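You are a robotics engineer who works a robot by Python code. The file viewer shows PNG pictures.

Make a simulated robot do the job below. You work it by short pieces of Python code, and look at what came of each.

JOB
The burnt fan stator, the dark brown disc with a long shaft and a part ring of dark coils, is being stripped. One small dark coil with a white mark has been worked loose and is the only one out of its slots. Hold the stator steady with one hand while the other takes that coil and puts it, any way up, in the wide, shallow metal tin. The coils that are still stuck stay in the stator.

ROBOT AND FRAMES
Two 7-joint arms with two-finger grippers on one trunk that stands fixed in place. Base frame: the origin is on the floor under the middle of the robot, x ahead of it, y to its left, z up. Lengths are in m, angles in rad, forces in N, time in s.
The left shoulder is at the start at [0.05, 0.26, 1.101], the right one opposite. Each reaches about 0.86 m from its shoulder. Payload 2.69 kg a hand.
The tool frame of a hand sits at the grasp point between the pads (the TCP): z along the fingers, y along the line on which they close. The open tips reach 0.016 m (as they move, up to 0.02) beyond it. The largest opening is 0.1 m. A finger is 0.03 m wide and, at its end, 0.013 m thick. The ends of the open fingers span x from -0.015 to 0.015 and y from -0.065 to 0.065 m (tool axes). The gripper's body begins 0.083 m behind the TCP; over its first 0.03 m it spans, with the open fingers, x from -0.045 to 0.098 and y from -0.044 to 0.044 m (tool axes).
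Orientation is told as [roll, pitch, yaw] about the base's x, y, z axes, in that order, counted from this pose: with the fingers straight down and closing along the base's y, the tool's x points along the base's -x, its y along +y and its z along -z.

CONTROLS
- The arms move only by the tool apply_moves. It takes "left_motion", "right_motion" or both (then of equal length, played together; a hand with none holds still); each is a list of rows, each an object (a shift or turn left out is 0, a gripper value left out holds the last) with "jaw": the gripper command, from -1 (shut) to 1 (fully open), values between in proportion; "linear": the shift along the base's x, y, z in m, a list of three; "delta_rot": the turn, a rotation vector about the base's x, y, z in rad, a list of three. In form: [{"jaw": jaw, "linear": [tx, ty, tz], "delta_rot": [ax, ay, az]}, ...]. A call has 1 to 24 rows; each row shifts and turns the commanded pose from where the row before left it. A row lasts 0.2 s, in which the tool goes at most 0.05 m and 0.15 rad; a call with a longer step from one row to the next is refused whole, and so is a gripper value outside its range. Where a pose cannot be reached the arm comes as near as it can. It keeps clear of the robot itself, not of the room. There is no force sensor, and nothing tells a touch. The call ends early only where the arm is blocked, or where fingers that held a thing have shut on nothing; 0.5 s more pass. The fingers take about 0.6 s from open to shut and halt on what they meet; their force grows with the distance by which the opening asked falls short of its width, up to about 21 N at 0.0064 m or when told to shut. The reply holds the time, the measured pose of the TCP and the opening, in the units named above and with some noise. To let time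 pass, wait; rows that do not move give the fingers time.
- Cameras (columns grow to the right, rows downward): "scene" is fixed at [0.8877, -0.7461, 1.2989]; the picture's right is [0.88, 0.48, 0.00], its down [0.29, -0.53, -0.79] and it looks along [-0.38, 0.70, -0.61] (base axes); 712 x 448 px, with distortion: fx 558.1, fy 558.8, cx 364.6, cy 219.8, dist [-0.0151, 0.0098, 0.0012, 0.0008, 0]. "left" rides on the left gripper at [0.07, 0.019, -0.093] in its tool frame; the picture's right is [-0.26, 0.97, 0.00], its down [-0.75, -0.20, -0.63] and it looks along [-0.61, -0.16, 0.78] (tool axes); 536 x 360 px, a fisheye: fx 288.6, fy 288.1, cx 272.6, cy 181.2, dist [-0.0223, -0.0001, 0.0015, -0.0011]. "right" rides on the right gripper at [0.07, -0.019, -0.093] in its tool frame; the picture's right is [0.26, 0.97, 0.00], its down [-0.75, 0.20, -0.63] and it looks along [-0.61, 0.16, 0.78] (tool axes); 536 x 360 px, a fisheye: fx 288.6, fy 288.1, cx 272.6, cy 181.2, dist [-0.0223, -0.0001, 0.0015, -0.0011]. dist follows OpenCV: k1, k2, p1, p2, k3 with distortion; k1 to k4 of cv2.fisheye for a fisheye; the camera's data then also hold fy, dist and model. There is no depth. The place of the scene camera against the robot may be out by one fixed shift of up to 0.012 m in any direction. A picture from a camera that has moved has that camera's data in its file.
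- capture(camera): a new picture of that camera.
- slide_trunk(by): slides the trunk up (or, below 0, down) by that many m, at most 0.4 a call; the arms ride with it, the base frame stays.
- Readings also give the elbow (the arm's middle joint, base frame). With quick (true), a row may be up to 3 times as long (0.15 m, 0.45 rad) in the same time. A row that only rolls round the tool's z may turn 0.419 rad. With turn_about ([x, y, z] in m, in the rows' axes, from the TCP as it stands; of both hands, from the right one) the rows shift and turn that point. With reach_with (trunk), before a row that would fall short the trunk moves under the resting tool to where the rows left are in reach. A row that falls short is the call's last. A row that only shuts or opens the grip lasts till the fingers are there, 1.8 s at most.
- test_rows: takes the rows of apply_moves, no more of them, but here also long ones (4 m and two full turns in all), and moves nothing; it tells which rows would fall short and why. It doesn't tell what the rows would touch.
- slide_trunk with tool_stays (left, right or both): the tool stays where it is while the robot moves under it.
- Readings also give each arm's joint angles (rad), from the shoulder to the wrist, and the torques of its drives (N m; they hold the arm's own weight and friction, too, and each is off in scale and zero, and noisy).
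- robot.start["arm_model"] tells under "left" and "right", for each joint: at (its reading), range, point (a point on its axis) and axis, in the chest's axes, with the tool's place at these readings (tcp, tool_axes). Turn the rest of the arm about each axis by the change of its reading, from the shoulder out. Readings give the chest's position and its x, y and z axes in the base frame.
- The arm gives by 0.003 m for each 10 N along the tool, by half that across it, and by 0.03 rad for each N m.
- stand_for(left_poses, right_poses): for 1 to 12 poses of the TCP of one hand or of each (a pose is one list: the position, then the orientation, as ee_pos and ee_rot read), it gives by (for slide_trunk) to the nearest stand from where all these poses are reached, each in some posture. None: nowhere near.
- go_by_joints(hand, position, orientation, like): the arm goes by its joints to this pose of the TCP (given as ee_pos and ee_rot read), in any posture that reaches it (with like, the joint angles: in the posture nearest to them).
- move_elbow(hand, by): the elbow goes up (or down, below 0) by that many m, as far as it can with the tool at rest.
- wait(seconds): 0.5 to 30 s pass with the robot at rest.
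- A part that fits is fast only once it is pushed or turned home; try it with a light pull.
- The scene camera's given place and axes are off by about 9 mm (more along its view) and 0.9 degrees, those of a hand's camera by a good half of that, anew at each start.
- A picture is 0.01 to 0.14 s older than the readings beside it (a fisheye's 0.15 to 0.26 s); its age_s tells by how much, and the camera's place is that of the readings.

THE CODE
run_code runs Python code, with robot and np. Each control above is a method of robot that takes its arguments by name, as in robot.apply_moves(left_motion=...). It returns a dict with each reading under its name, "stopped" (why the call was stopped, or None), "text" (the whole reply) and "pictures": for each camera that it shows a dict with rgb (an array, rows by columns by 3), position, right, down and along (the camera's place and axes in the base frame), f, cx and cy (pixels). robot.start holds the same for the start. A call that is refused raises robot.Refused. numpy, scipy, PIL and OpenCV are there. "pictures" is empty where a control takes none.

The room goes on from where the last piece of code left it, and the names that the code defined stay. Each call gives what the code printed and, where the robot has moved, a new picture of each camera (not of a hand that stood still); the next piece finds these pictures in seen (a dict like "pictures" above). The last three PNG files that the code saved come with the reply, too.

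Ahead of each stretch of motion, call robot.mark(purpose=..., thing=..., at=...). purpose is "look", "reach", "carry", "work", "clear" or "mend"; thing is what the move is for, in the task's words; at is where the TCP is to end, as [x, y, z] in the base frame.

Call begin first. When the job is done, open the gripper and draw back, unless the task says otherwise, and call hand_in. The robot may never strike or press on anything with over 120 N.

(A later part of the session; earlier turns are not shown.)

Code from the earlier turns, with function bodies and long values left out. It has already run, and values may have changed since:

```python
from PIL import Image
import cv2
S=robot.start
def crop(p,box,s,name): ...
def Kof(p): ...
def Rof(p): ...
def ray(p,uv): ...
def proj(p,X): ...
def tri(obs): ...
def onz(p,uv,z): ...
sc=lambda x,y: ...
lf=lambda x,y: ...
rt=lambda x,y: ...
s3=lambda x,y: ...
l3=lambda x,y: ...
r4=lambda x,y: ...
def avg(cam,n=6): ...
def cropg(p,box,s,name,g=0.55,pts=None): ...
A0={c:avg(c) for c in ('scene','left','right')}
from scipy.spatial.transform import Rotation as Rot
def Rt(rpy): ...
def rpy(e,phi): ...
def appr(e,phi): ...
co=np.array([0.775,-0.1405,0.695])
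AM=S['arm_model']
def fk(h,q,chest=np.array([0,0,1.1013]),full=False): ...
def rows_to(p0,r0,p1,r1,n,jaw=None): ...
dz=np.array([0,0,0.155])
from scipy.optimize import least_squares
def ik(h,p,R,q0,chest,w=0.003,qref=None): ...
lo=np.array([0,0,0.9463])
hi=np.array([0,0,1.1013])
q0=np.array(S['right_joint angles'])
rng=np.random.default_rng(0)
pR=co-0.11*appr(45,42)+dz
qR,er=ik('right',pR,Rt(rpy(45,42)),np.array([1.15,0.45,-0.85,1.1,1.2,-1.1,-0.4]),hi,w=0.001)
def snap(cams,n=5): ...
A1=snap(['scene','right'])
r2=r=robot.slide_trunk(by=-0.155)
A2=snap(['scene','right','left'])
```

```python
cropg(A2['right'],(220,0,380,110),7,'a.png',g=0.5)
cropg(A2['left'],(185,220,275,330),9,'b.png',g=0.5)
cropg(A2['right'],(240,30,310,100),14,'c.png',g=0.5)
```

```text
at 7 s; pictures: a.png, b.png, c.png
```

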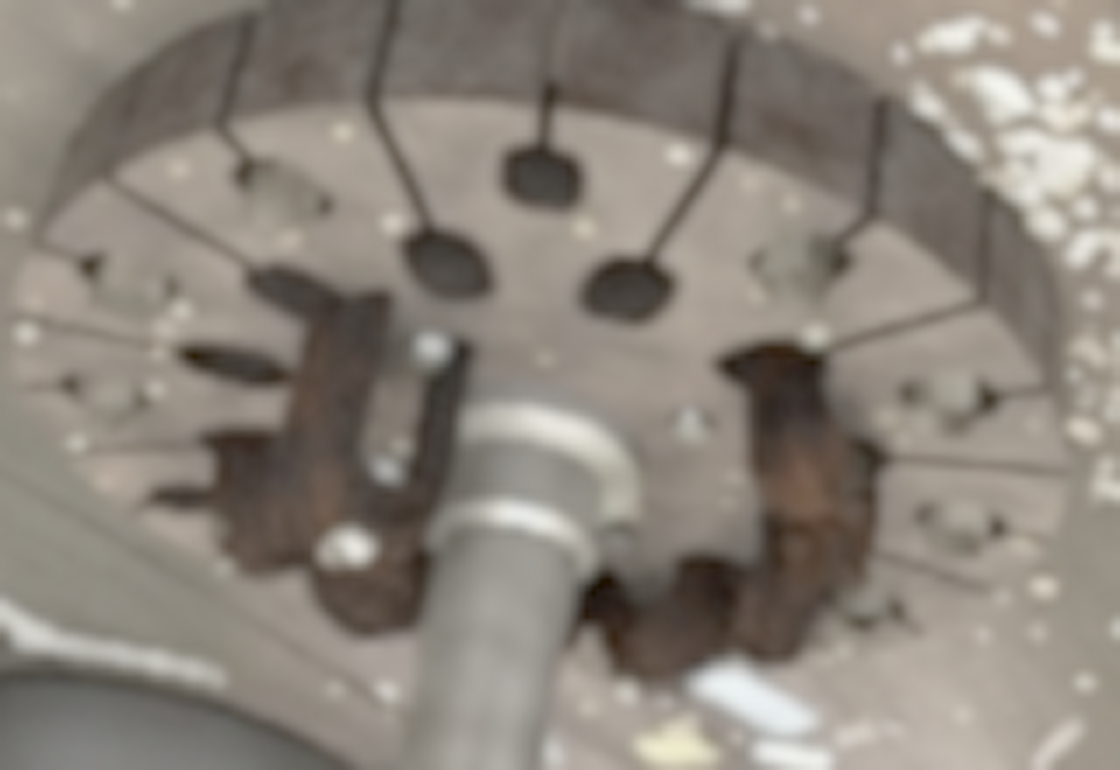

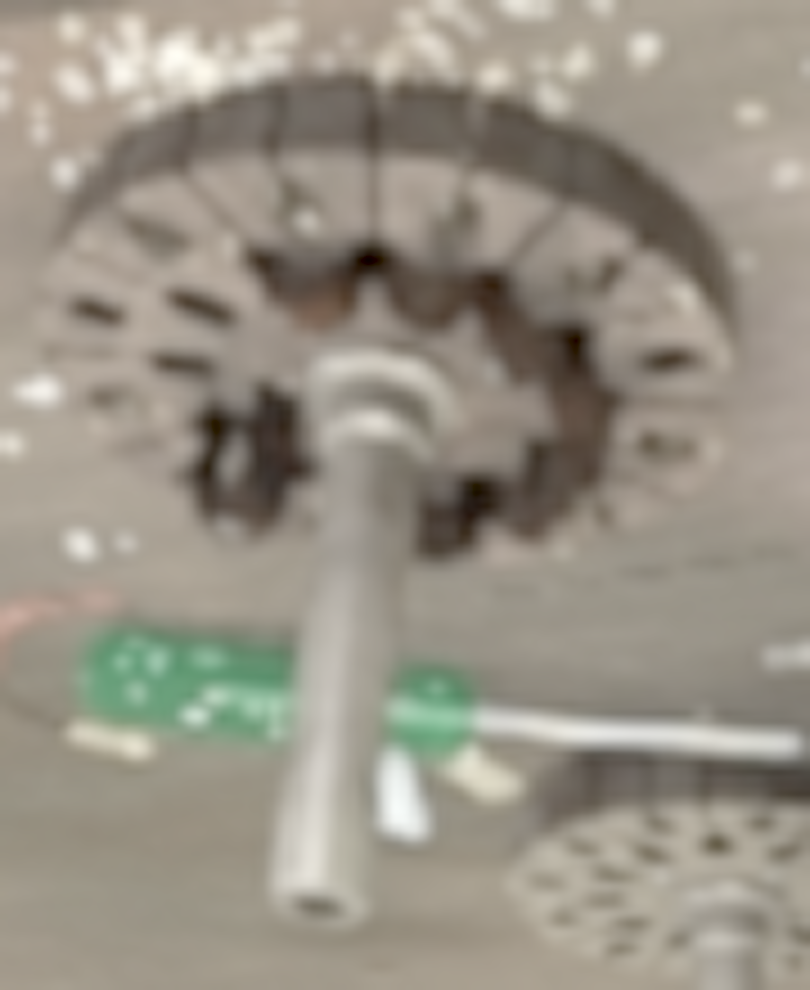

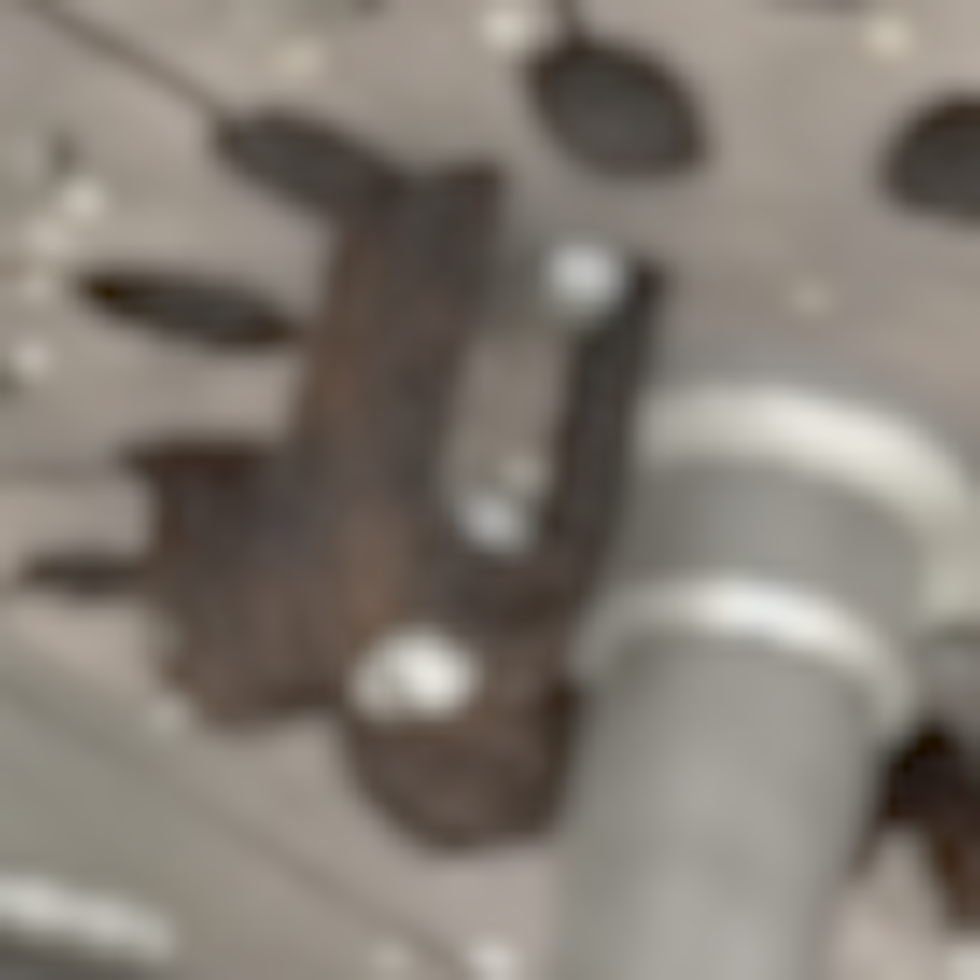

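```python
cropg(A2['right'],(60,0,460,220),3.5,'a.png',g=0.7)
cropg(A1['right'],(130,0,470,170),4,'b.png',g=0.7)
cropg(A2['left'],(150,150,450,360),4.5,'c.png',g=0.7)
```

```text
at 7 s; pictures: a.png, b.png, c.png
```

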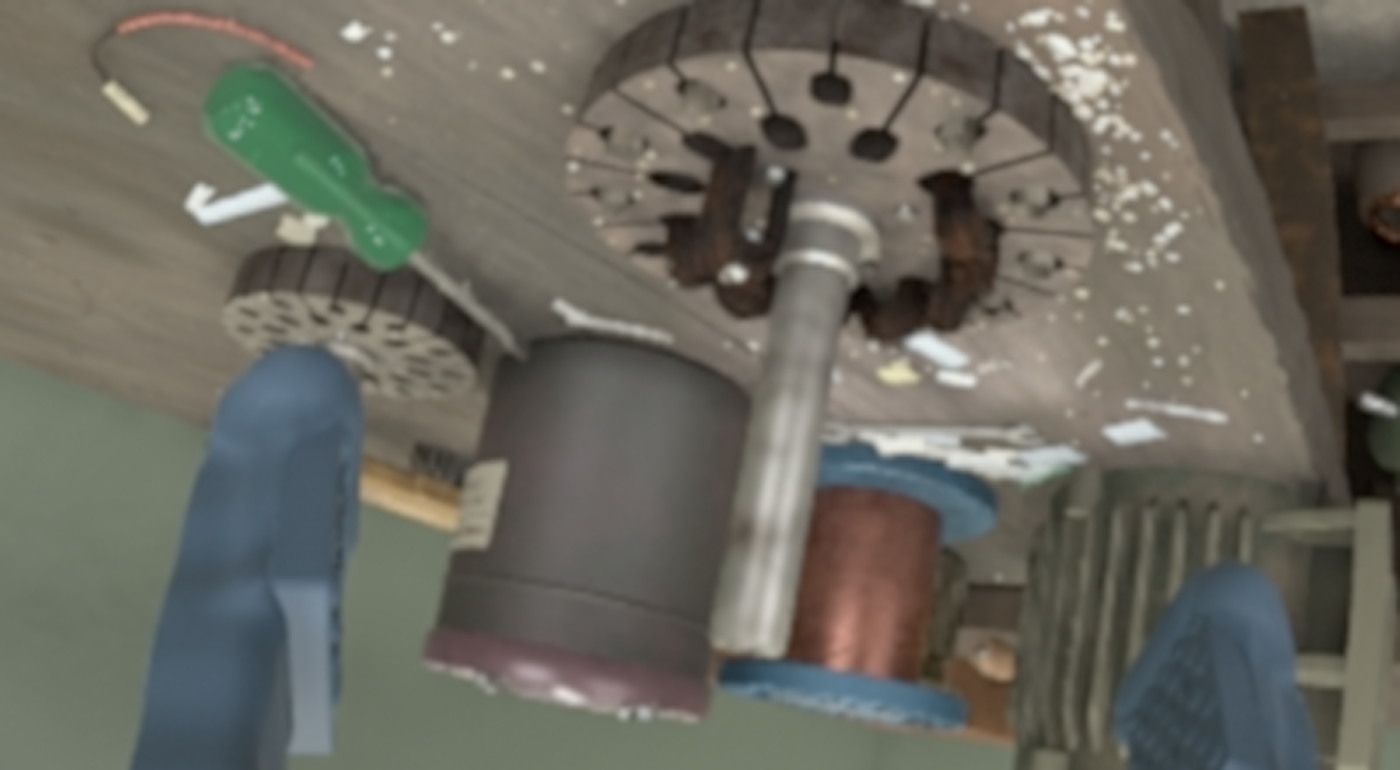

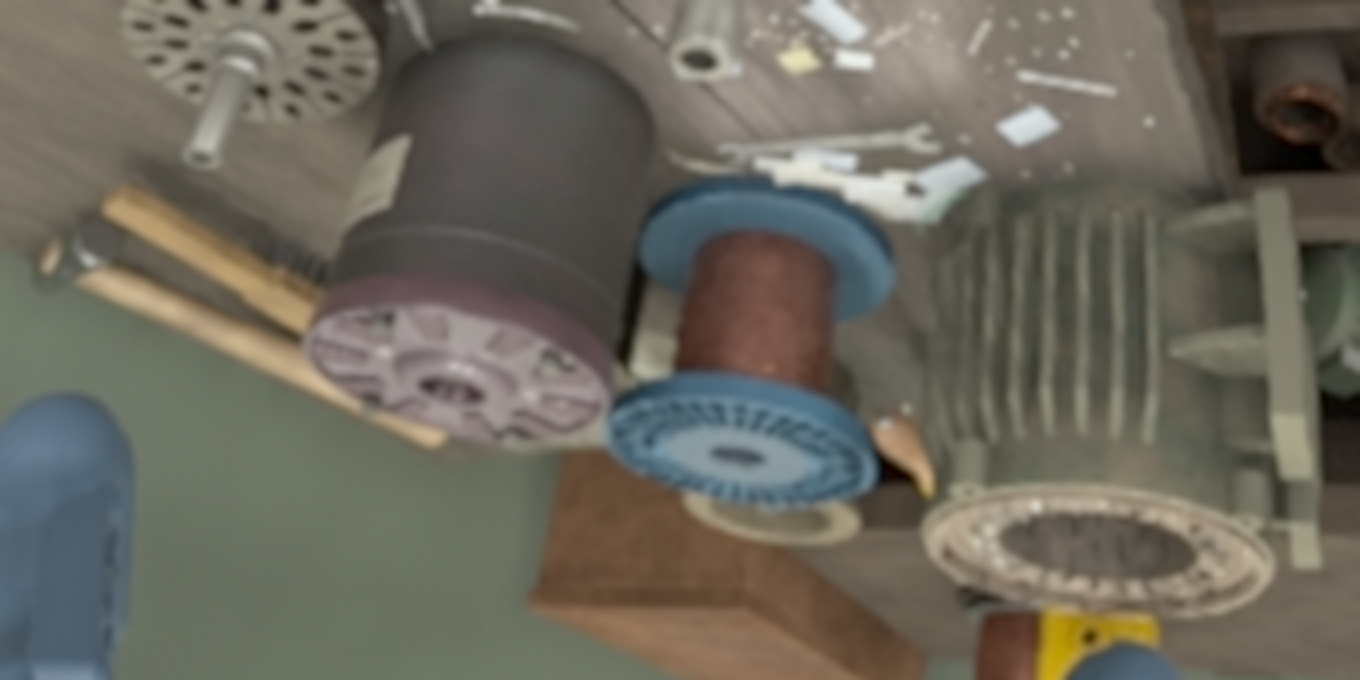

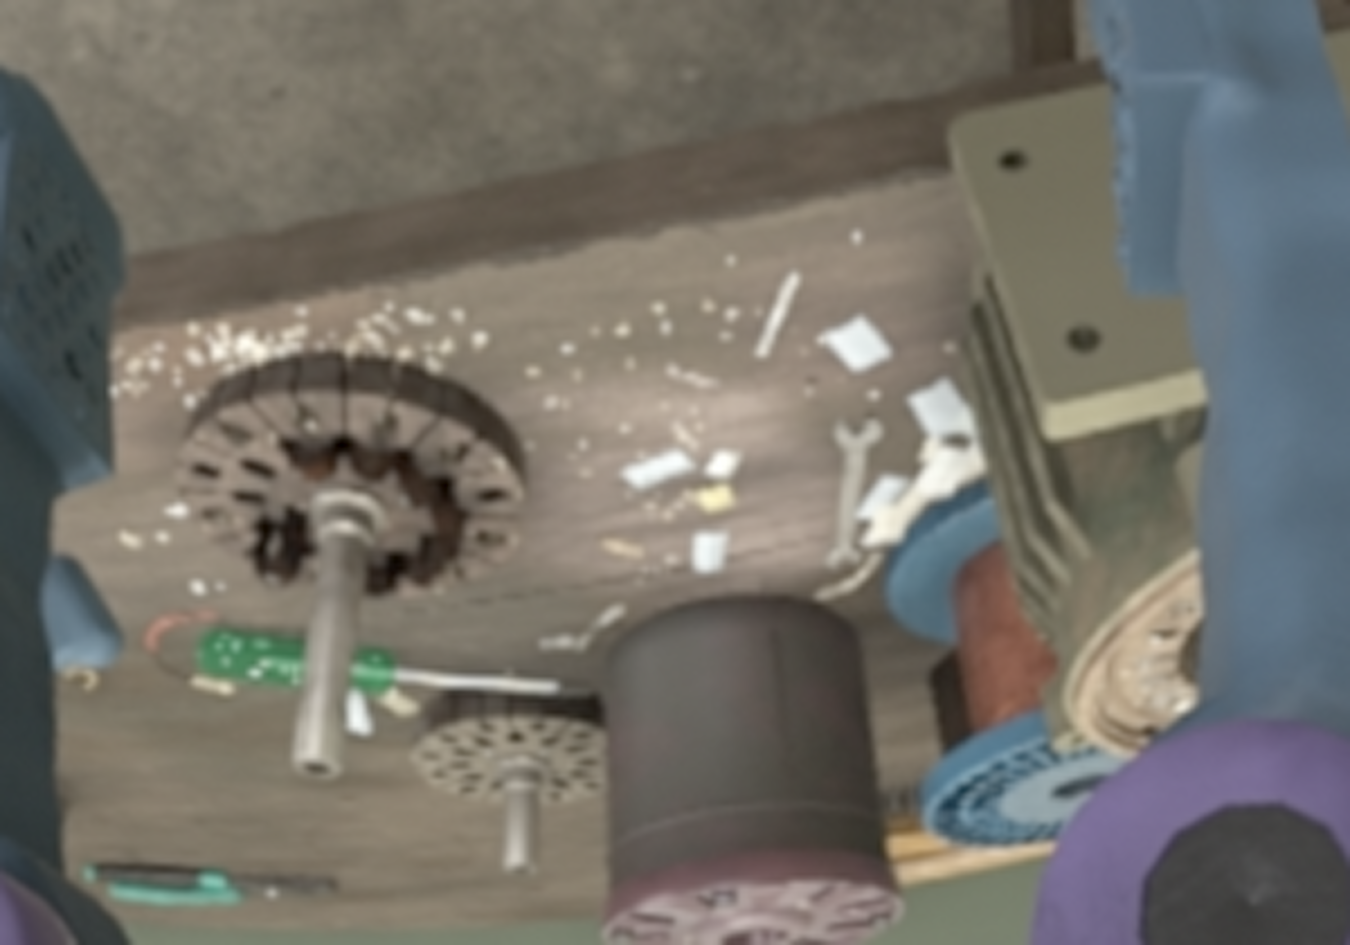

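```python
def cv(x0,y0,s): return lambda x,y:(x0+x/s-.5,y0+y/s-.5)
s16=cv(470,275,16);R27=cv(220,0,7);L29=cv(185,220,9);L018=cv(208,175,18);R018=cv(332,190,18);R2=cv(60,0,3.5);R1=cv(130,0,4);L2=cv(150,150,4.5);R214=cv(240,30,14)
V={'s':('scene',A0['scene']),'l0':('left',A0['left']),'r0':('right',A0['right']),'r1':('right',A1['right']),'r2':('right',A2['right']),'l2':('left',A2['left'])}
OB={
'h1':dict(s=s16(97,462),r2=R27(627,290),l2=L29(200,305),l0=L018(235,252),r0=R018(390,202)),
'h2':dict(s=s16(213,588),r2=R27(448,265),l2=L29(183,363),l0=L018(195,375),r0=R018(262,278)),
'o1':dict(s=sc(243,650),r2=R27(541,177),l2=L29(97,311),l0=L018(60,272),r0=R018(250,158)),
'h4':dict(s=s16(587,680),r2=R27(238,364)),
'rv1':dict(s=s16(233,320),r2=R27(690,422)),
'rv3':dict(s=s16(655,487),r2=R27(386,468)),
'mark':dict(s=s16(405,374),r2=R214(415,677),l0=L018(268,622),r0=R018(317,522)),
'top':dict(s=sc(546,172),l0=lf(328,690),r0=rt(459,622),l2=L29(317,905),r1=R1(700,60),r2=R2(748,652)),
'top2':dict(s=s3(967,685),l0=l3(622,541),r0=r4(773,657),r1=R1(202,158),l2=L2(517,866)),
'crumb':dict(s=sc(383,936),l0=lf(118,426),r0=rt(92,274),l2=L29(38,390)),
'sleeve':dict(s=s3(700,940),l0=l3(443,440),r0=r4(607,476),r2=R2(126,103),l2=L2(213,686)),
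'paper':dict(s=sc(620,76),l0=l3(798,194),r2=R2(1134,432),r1=R1(1028,126),l2=L2(857,343)),
'yel':dict(s=sc(860,339),l0=l3(729,294),r2=R2(898,373),r1=R1(799,61),l2=L2(715,498)),
'pap2':dict(s=sc(733,350),l0=l3(697,274),r2=R2(938,350),r1=R1(833,18),l2=L2(658,469)),
'spool':dict(s=s3(857,290),l0=l3(938,458),r1=R1(738,457)),
'dot':dict(l0=l3(795,129),r2=R2(1258,437),r1=R1(1149,122),l2=L2(856,237)),
'stick':dict(s=sc(435,57),l0=l3(763,151),r2=R2(1225,418),r1=R1(1114,93),l2=L2(796,273)),
'cap':dict(s=s3(422,897),l0=l3(84,660),r0=r4(155,728)),
}
def corr(p,d):
    q=dict(p);R=Rof(p);q['position']=np.array(p['position'])+R@d[:3]
    R2_=R@Rot.from_rotvec(d[3:]).as_matrix();q['right'],q['down'],q['along']=R2_.T;return q
def BA(verbose=True):
    names=list(OB);cams=['scene','left','right'];vs=[v for v in V if v!='s']
    X0=np.array([tri([(V[v][1],uv) for v,uv in OB[n].items()])[0] for n in names])
    sg=np.r_[[.006]*3,[.01]*3,[.003]*3,[.006]*3,[.003]*3,[.006]*3]
    nv=6*len(vs)
    def views(x):
        D={c:x[6*i:6*i+6] for i,c in enumerate(cams)}
        W={v:corr(p,D[c]+(x[18+6*vs.index(v):24+6*vs.index(v)] if v in vs else 0)) for v,(c,p) in V.items()};return D,W
    def f(x):
        D,W=views(x);X=x[18+nv:].reshape(-1,3);res=[]
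        for v in V:
            idx=[i for i,n in enumerate(names) if v in OB[n]]
            res.append(((proj(W[v],X[idx])-np.array([OB[names[i]][v] for i in idx]))/0.4).ravel())
        return np.r_[np.concatenate(res),x[:18]/sg,x[18:18+nv]/np.tile([.0005]*3+[.0015]*3,len(vs))]
    s=least_squares(f,np.r_[np.zeros(18+nv),X0.ravel()],x_scale=0.001,loss='soft_l1',f_scale=2)
    D,W=views(s.x);X=dict(zip(names,s.x[18+nv:].reshape(-1,3)))
    C=np.sqrt(np.diag(np.linalg.inv(s.jac.T@s.jac)))
    if verbose:
        print('rms px',np.sqrt(np.mean(s.fun[:-18-nv]**2))*.4,'max',np.abs(s.fun[:-18-nv]).max()*.4)
        for i,c in enumerate(cams): print(c,D[c]*1000,'+-',(C[6*i:6*i+6]*1000).round(1))
        for i,n in enumerate(names): print(n,X[n]*1000,(C[18+nv+3*i:21+nv+3*i]*1000).round(1))
    return D,W,X
D,W,X=BA()
```

```text
rms px 0.18338882055209 max 0.788275418275191
scene [ -2.665  -1.733   3.63  -17.308   6.797   1.095] +- [2.8 3.4 4.1 3.3 2.9 4.2]
left [-0.026  0.75   3.757 12.903 -2.951 -0.853] +- [2.  2.1 1.7 3.7 3.9 2.6]
right [-4.654  0.805  7.846 -1.966 -4.542  3.046] +- [2.2 1.9 2.  3.3 2.8 2.8]
h1 [ 754.126 -143.001  668.195] [2.  2.4 2.3]
h2 [ 769.107 -153.348  668.259] [2.  2.4 2.4]
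o1 [ 751.847 -162.182  668.367] [2.  2.4 2.3]
h4 [ 803.543 -146.903  667.901] [2.1 2.5 2.4]
rv1 [ 759.655 -120.189  669.41 ] [2.  2.5 2.4]
rv3 [ 802.032 -120.728  667.942] [2.1 2.5 2.4]
mark [ 781.251 -145.922  696.45 ] [2.  2.4 2.3]
top [ 780.425 -120.431  769.311] [1.8 2.3 2.1]
top2 [ 999.305 -120.38   724.554] [2.4 2.8 2.6]
crumb [ 794.257 -199.256  650.78 ] [2.1 2.5 2.5]
sleeve [ 927.491 -251.209  652.781] [2.5 2.7 2.6]
paper [763.023  58.968 649.992] [1.9 2.6 2.4]
yel [832.224   0.198 649.857] [2.1 2.6 2.5]
pap2 [808.868 -16.309 650.103] [2.  2.5 2.4]
spool [909.235 116.441 759.883] [2.2 2.9 2.4]
dot [715.971  63.888 650.003] [1.8 2.5 2.4]
stick [724.628  43.63  651.475] [1.8 2.5 2.4]
cap [ 841.341 -466.75   905.327] [2.3 2.9 2.3]
at 7 s; pictures: none, as the robot has not moved
```

```python
zd=0.6682
print('r2 feet',[onz(W['r2'],R214(*u),zd)*1000 for u in [(497,165),(665,265),(345,205)]])
print('s feet',[onz(W['s'],s16(*u),zd)*1000 for u in [(310,615),(408,632)]])
print('l2 feet',[onz(W['l2'],L29(*u),zd)*1000 for u in [(200,405),(232,400),(262,390),(295,390)]])
print('shaft w',[onz(W['r1'],R1(*u),0.7693)*1000 for u in [(672,58),(729,62)]], [onz(W['s'],sc(*u),0.7693)*1000 for u in [(503,170),(592,178)]])
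print('tin',[onz(W['s'],s3(*u),z)*1000 for z in (0.695,) for u in [(104,880),(225,783),(365,870),(230,1009)]])
print('tin',[onz(W['r0'],r4(*u),z)*1000 for z in (0.695,) for u in [(394,270),(505,181),(623,270),(510,365)]])
def fingerpts(pos,rot,op):
    T=Rt(rot);pts=[]
    for s_ in (-1,1):
        for x,z in [(0,0.016),(0,0),(0.015,0.016),(-0.015,0.016),(0.015,0),(-0.015,0),(0.015,-0.02),(-0.015,-0.02)]:
            pts.append([x,s_*op/2,z])
        pts.append([0,s_*(op/2+0.013),0.016])
    return np.array(pos)+np.array(pts)@T.T
cropg(W['r2'],(90,70,460,280),3.5,'a.png',g=0.7,pts=fingerpts(r2['right_ee_pos'],r2['right_ee_rot'],0.1))
cropg(W['l2'],(90,70,460,280),3.5,'b.png',g=0.7,pts=fingerpts(r2['left_ee_pos'],r2['left_ee_rot'],0.1))
cropg(corr(A2['scene'],D['scene']),(330,60,510,330),4.5,'c.png',g=0.7,pts=np.r_[fingerpts(r2['left_ee_pos'],r2['left_ee_rot'],0.1),fingerpts(r2['right_ee_pos'],r2['right_ee_rot'],0.1)])
```

```text
r2 feet [array([ 778.1, -151.6,  668.2]), array([ 775.3, -140.3,  668.2]), array([ 788.3, -151.9,  668.2])]
s feet [array([ 778.3, -152. ,  668.2]), array([ 787.1, -149.6,  668.2])]
l2 feet [array([ 781.5, -155.7,  668.2]), array([ 781.1, -149.1,  668.2]), array([ 779.2, -142.4,  668.2]), array([ 780.3, -136.5,  668.2])]
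shaft w [array([ 785.5, -123.9,  769.3]), array([ 774.2, -117.9,  769.3])] [array([ 774.2, -124.1,  769.3]), array([ 788.8, -118.6,  769.3])]
tin [array([ 699.4, -373.9,  695. ]), array([ 723.3, -304.7,  695. ]), array([ 793.4, -317.3,  695. ]), array([ 769.6, -402.1,  695. ])]
tin [array([ 759.9, -402.4,  695. ]), array([ 697. , -363.4,  695. ]), array([ 732.6, -299.7,  695. ]), array([ 806.5, -336.5,  695. ])]
at 7 s; pictures: a.png, b.png, c.png
```

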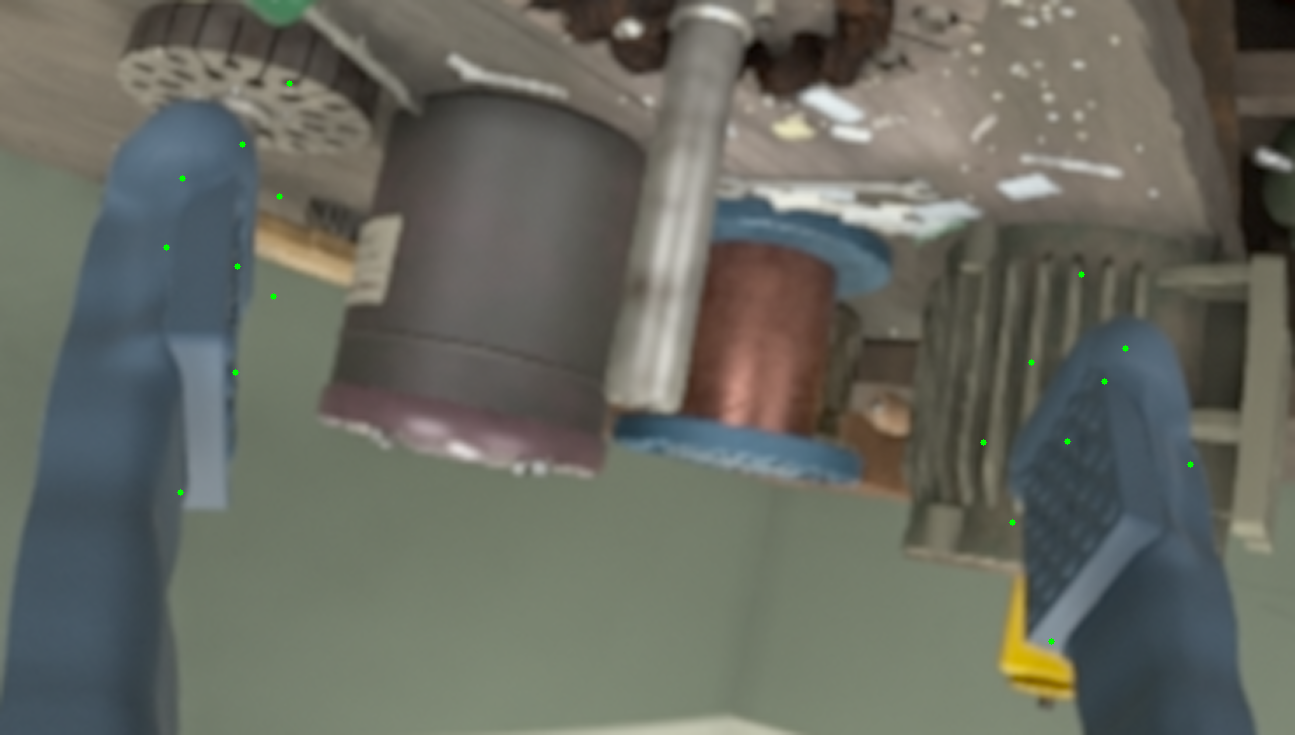

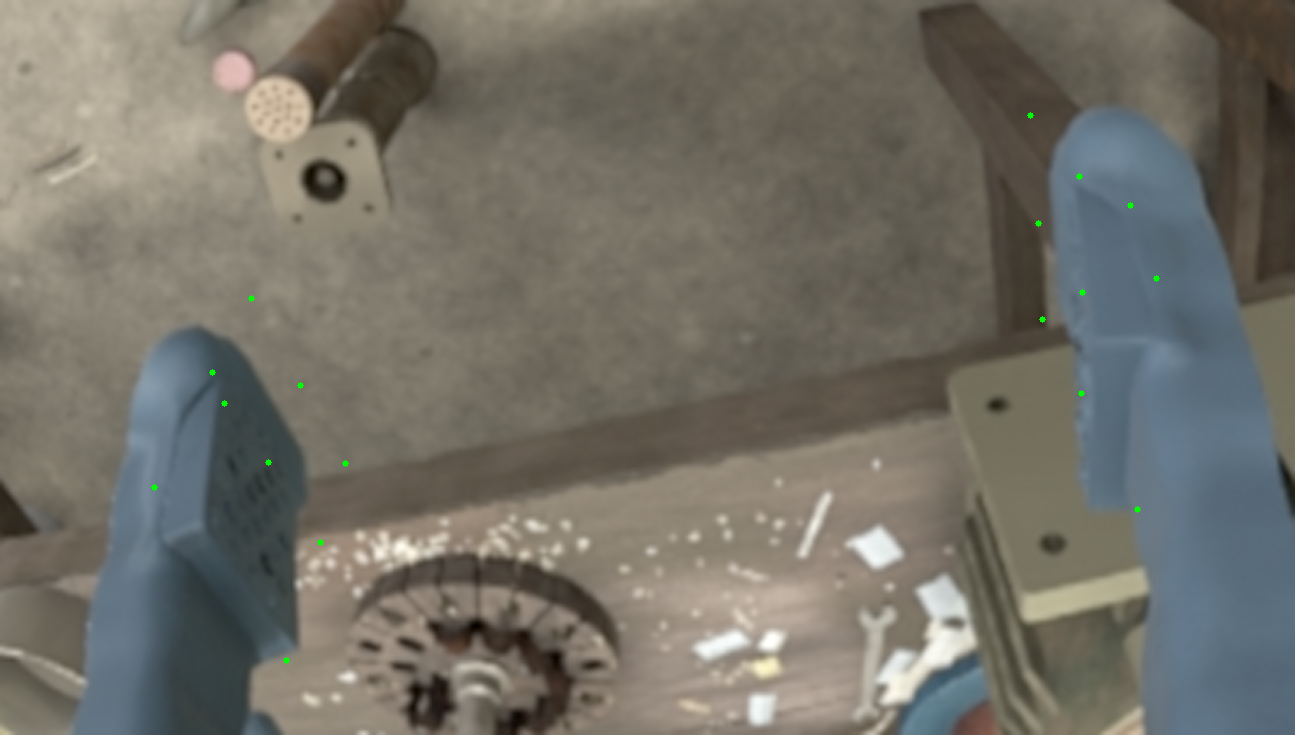

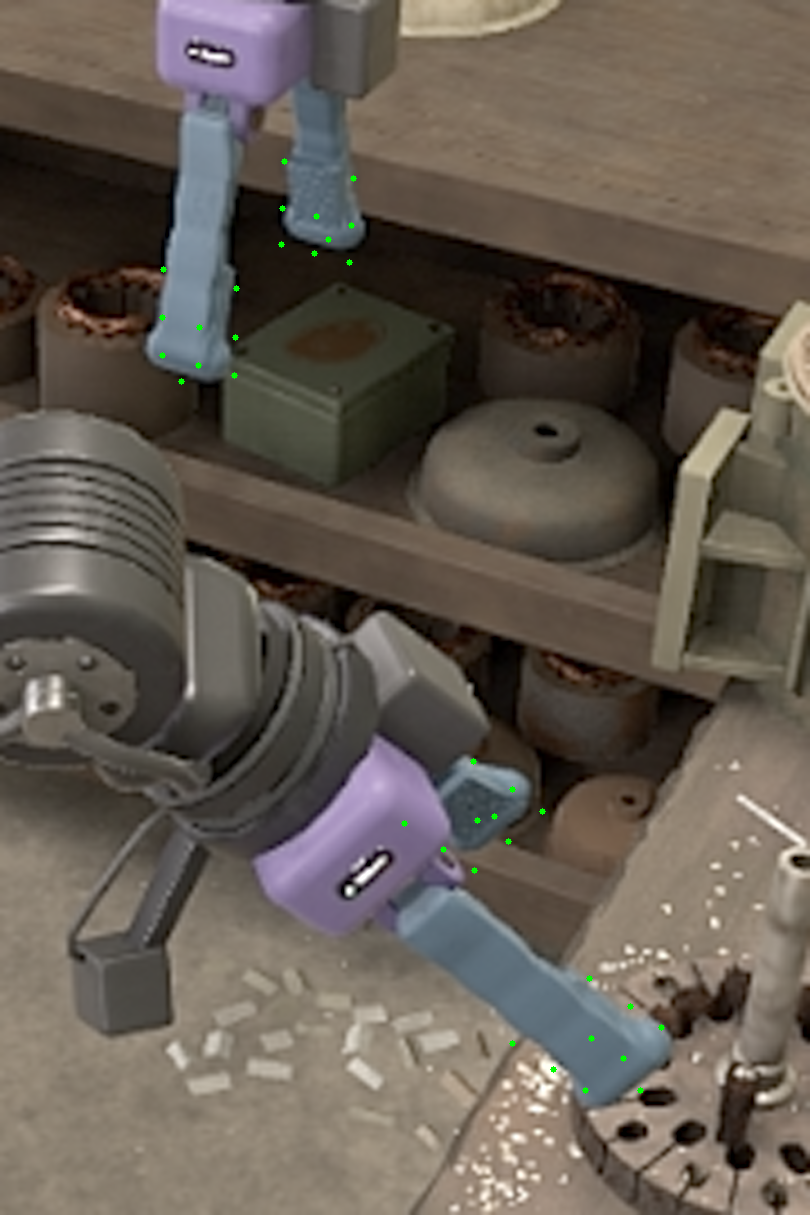

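```python
def J(op): return float(np.clip(op/0.05-1,-1,1))
def prof(n):
    w=np.ones(n)
    if n>=3: w[0]=w[-1]=0.45
    if n>=7: w[1]=w[-2]=0.85
    return w/w.sum()
def seg(p0,r0,p1,r1,n,o0=None,o1=None):
    dv=Rot.from_matrix(Rt(r1)@Rt(r0).T).as_rotvec(); dp=np.array(p1)-np.array(p0); w=prof(n); out=[]
    for wi,c in zip(w,np.cumsum(w)):
        row=dict(linear=(dp*wi).tolist(),delta_rot=(dv*wi).tolist())
        if o1 is not None: row['jaw']=J(o0+(o1-o0)*c)
        out.append(row)
    return out
shaft=np.array([0.7805,-0.1204,0.752])
pL=shaft-0.055*appr(25,-27)
Lr=seg(r['left_ee_pos'],r['left_ee_rot'],pL,rpy(32,-27),11,0.1,0.045)
Rr=[dict(jaw=J(o)) for o in np.linspace(0.1,0.032,7)[1:]]+[dict(jaw=J(0.032))]*5
print(robot.test_rows(left_motion=Lr+seg(pL,rpy(32,-27),shaft-0.006*appr(20,-27),rpy(20,-27),4),right_motion=Rr+[dict(jaw=J(0.032))]*4)['text'])
```

```text
every row is in reach
at 7 s; pictures: scene
```

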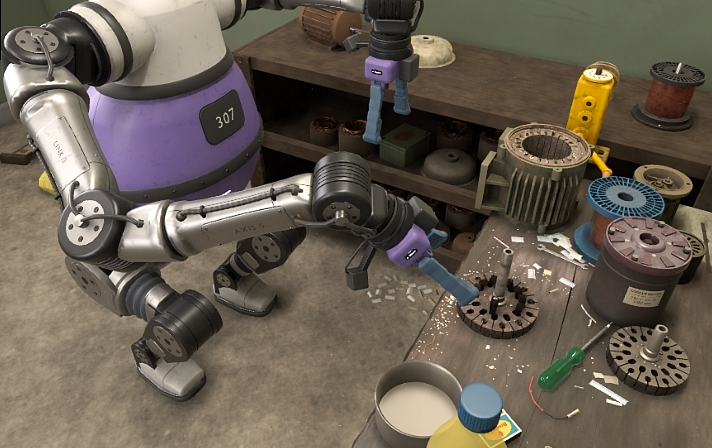

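```python
robot.mark(purpose='reach',thing="fan stator's shaft",at=(shaft-0.006*appr(20,-27)).tolist())
r3=r=robot.apply_moves(left_motion=Lr,right_motion=Rr);print(pL,r['text'])
A3=snap(['scene','right','left'])
cropg(A3['left'],(130,0,400,230),4.5,'a.png',g=0.6)
cropg(A3['right'],(170,0,400,230),4.5,'b.png',g=0.6)
cropg(A3['scene'],(390,170,550,350),6,'c.png',g=0.7)
```

```text
[ 0.736 -0.098  0.775] time: 9.5
left_ee_pos: [0.7373, -0.099, 0.7742]
left_ee_rot: [0.007, -1.014, -0.477]
left_opening: 0.0455
left_joint angles: [1.386, -0.051, -1.429, 0.885, 0.721, -0.7, 0.74]
left_joint torques: [19.85, -1.51, 4.03, 3.46, -0.17, 0.88, 0.09]
left_elbow: [0.375, 0.2226, 0.8875]
right_ee_pos: [0.7175, -0.1929, 0.7728]
right_ee_rot: [-0.005, -0.784, 0.731]
right_opening: 0.0319
right_joint angles: [1.122, 0.496, -0.789, 1.194, 1.196, -1.136, -0.305]
right_joint torques: [19.32, 1.66, 6.43, 4.04, 0.15, 0.84, 0.07]
right_elbow: [0.3246, -0.4063, 0.8295]
left joints allow a turn about the tool's z of: [4.363, -2.967]
right joints allow a turn about the tool's z of: [4.014, -2.618]
trunk travel left (down, up): [-0.003, 0.319]
chest position: [-0.0004, -0.0004, 0.9442]
chest axes: [[1.0, 0.0, 0.0], [0.0, 1.0, 0.0], [0.0, 0.0, 1.0]]
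at 10 s; pictures: scene, right, left, a.png, b.png, c.png
```

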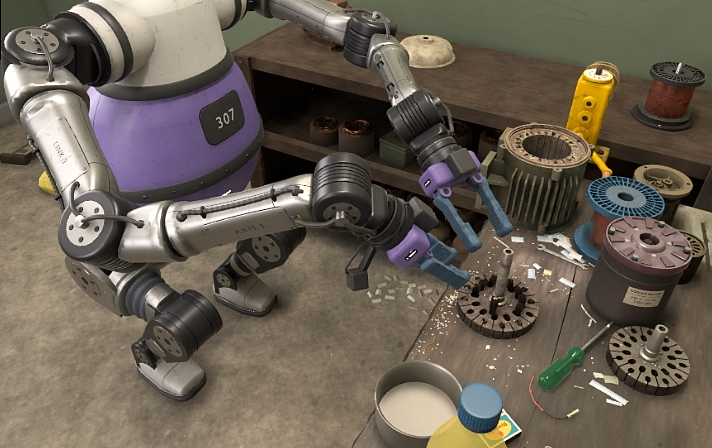

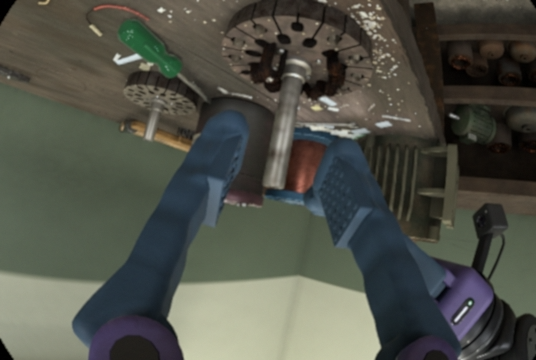

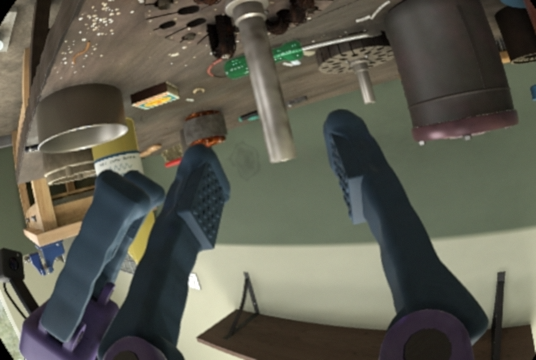

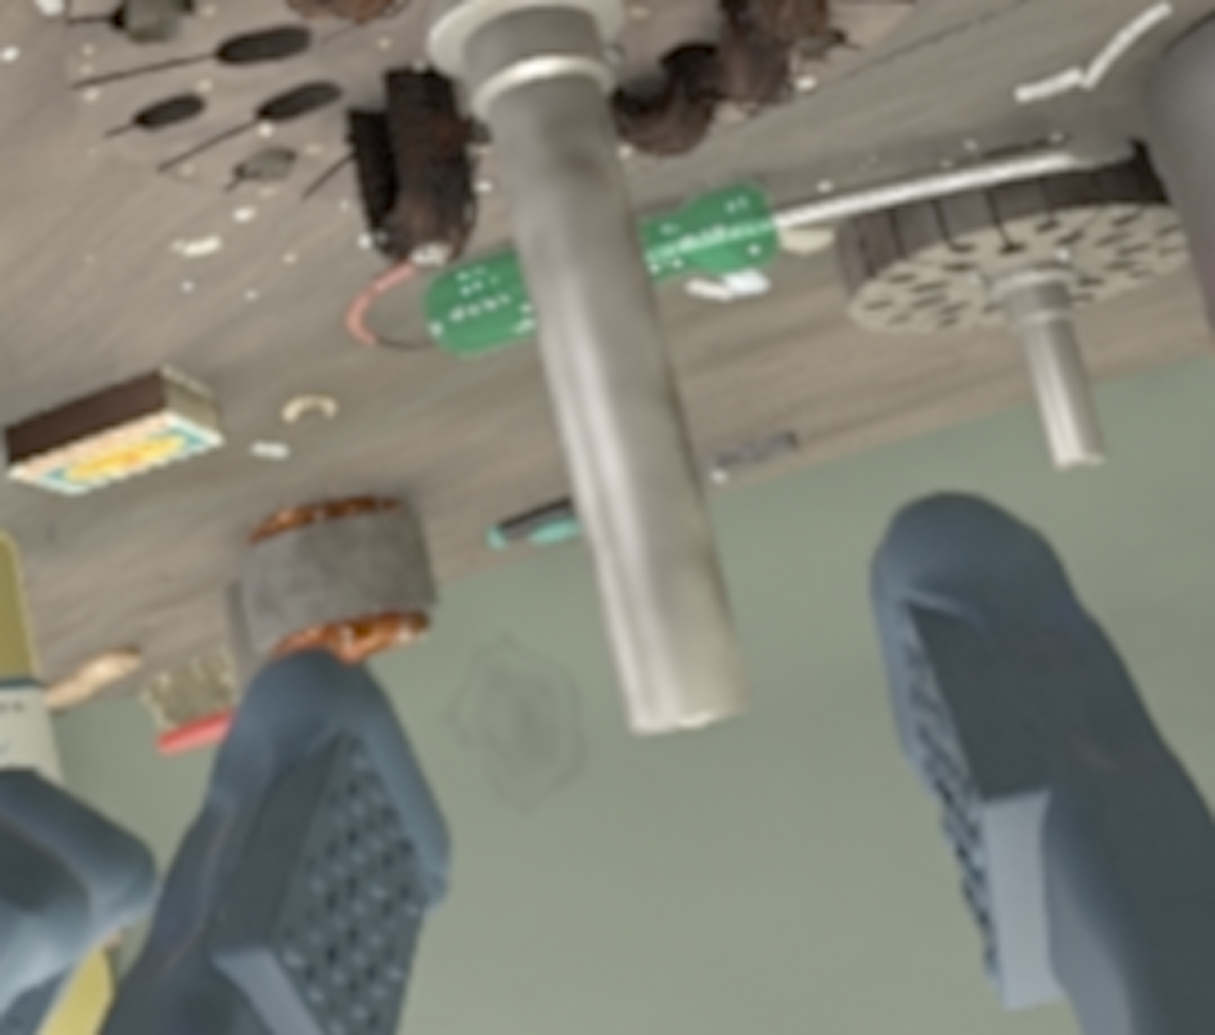

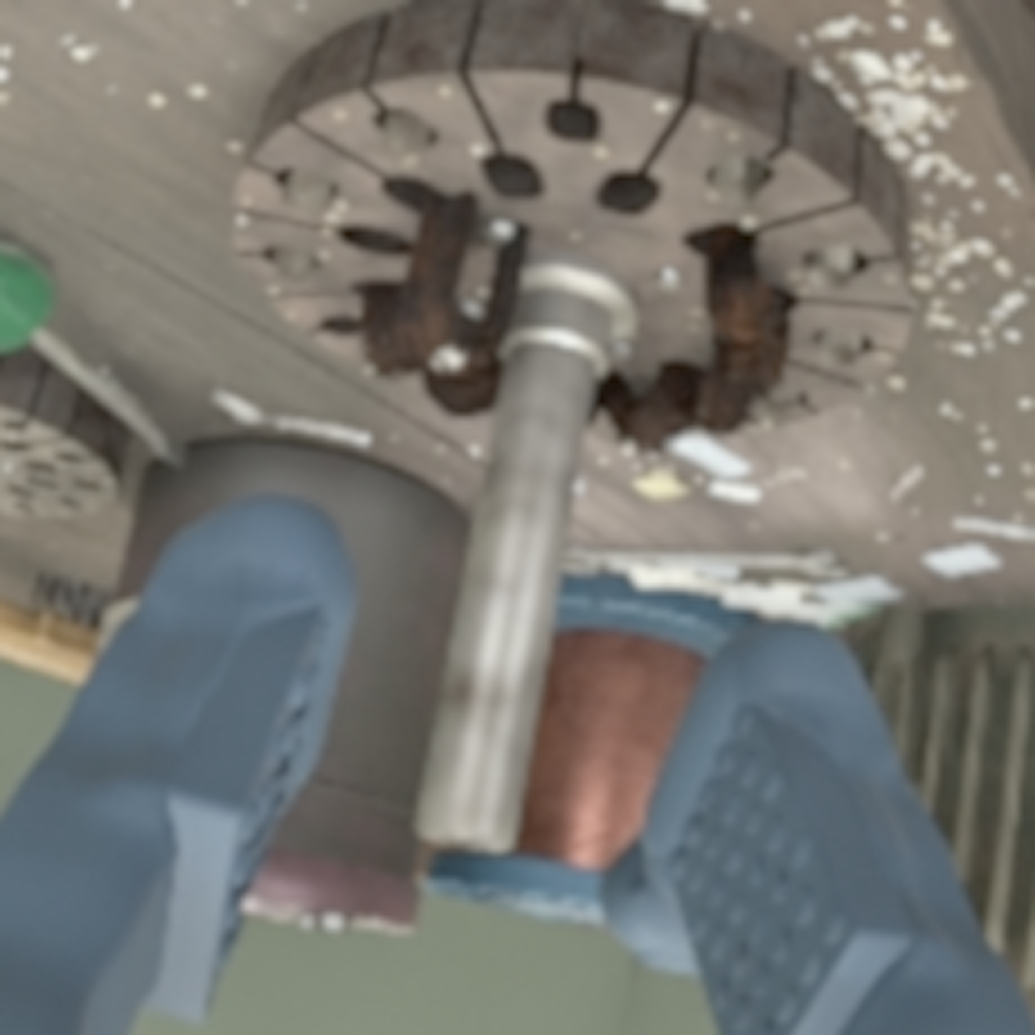

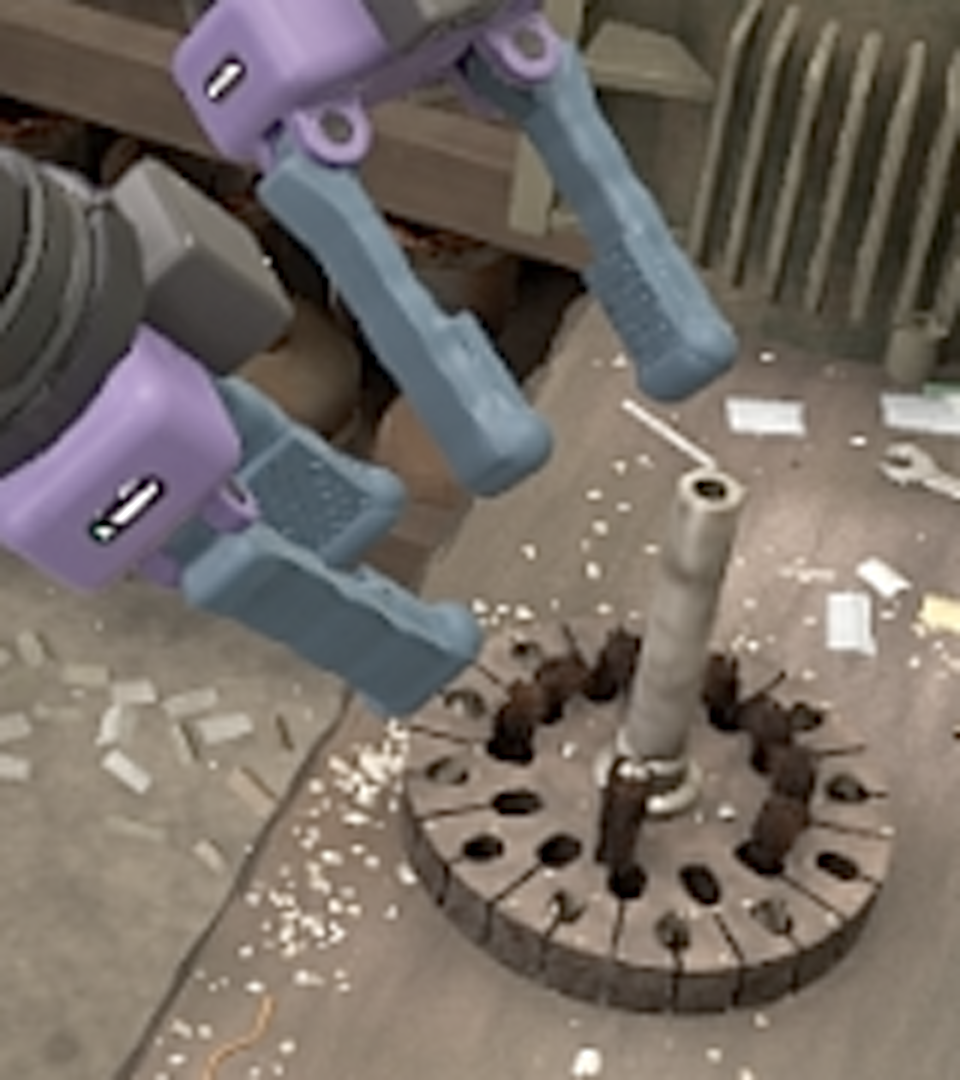

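```python
def tile(items,s,name,g=0.6):
    ims=[]
    for p,box in items:
        a=p['flt'].astype(np.float32)[box[1]:box[3],box[0]:box[2]]
        a=cv2.resize(a,None,fx=s,fy=s,interpolation=cv2.INTER_CUBIC)
        ims.append((np.clip(a/190,0,1)**g*255).astype(np.uint8))
    Image.fromarray(np.vstack([np.hstack(ims[:2]),np.hstack(ims[2:])])).save(name)
bx=lambda x,y:(x,y,x+70,y+70)
TR=[(A2['right'],bx(115,155)),(A2['right'],bx(370,200)),(A3['right'],bx(180,165)),(A3['right'],bx(315,190))]
TL=[(A2['left'],bx(120,205)),(A2['left'],bx(375,155)),(A3['left'],bx(160,195)),(A3['left'],bx(325,165))]
tile(TR,8,'a.png');tile(TL,8,'b.png')
cropg(A3['left'],(145,0,285,75),9,'c.png',g=0.5)
```

```text
at 10 s; pictures: a.png, b.png, c.png
```

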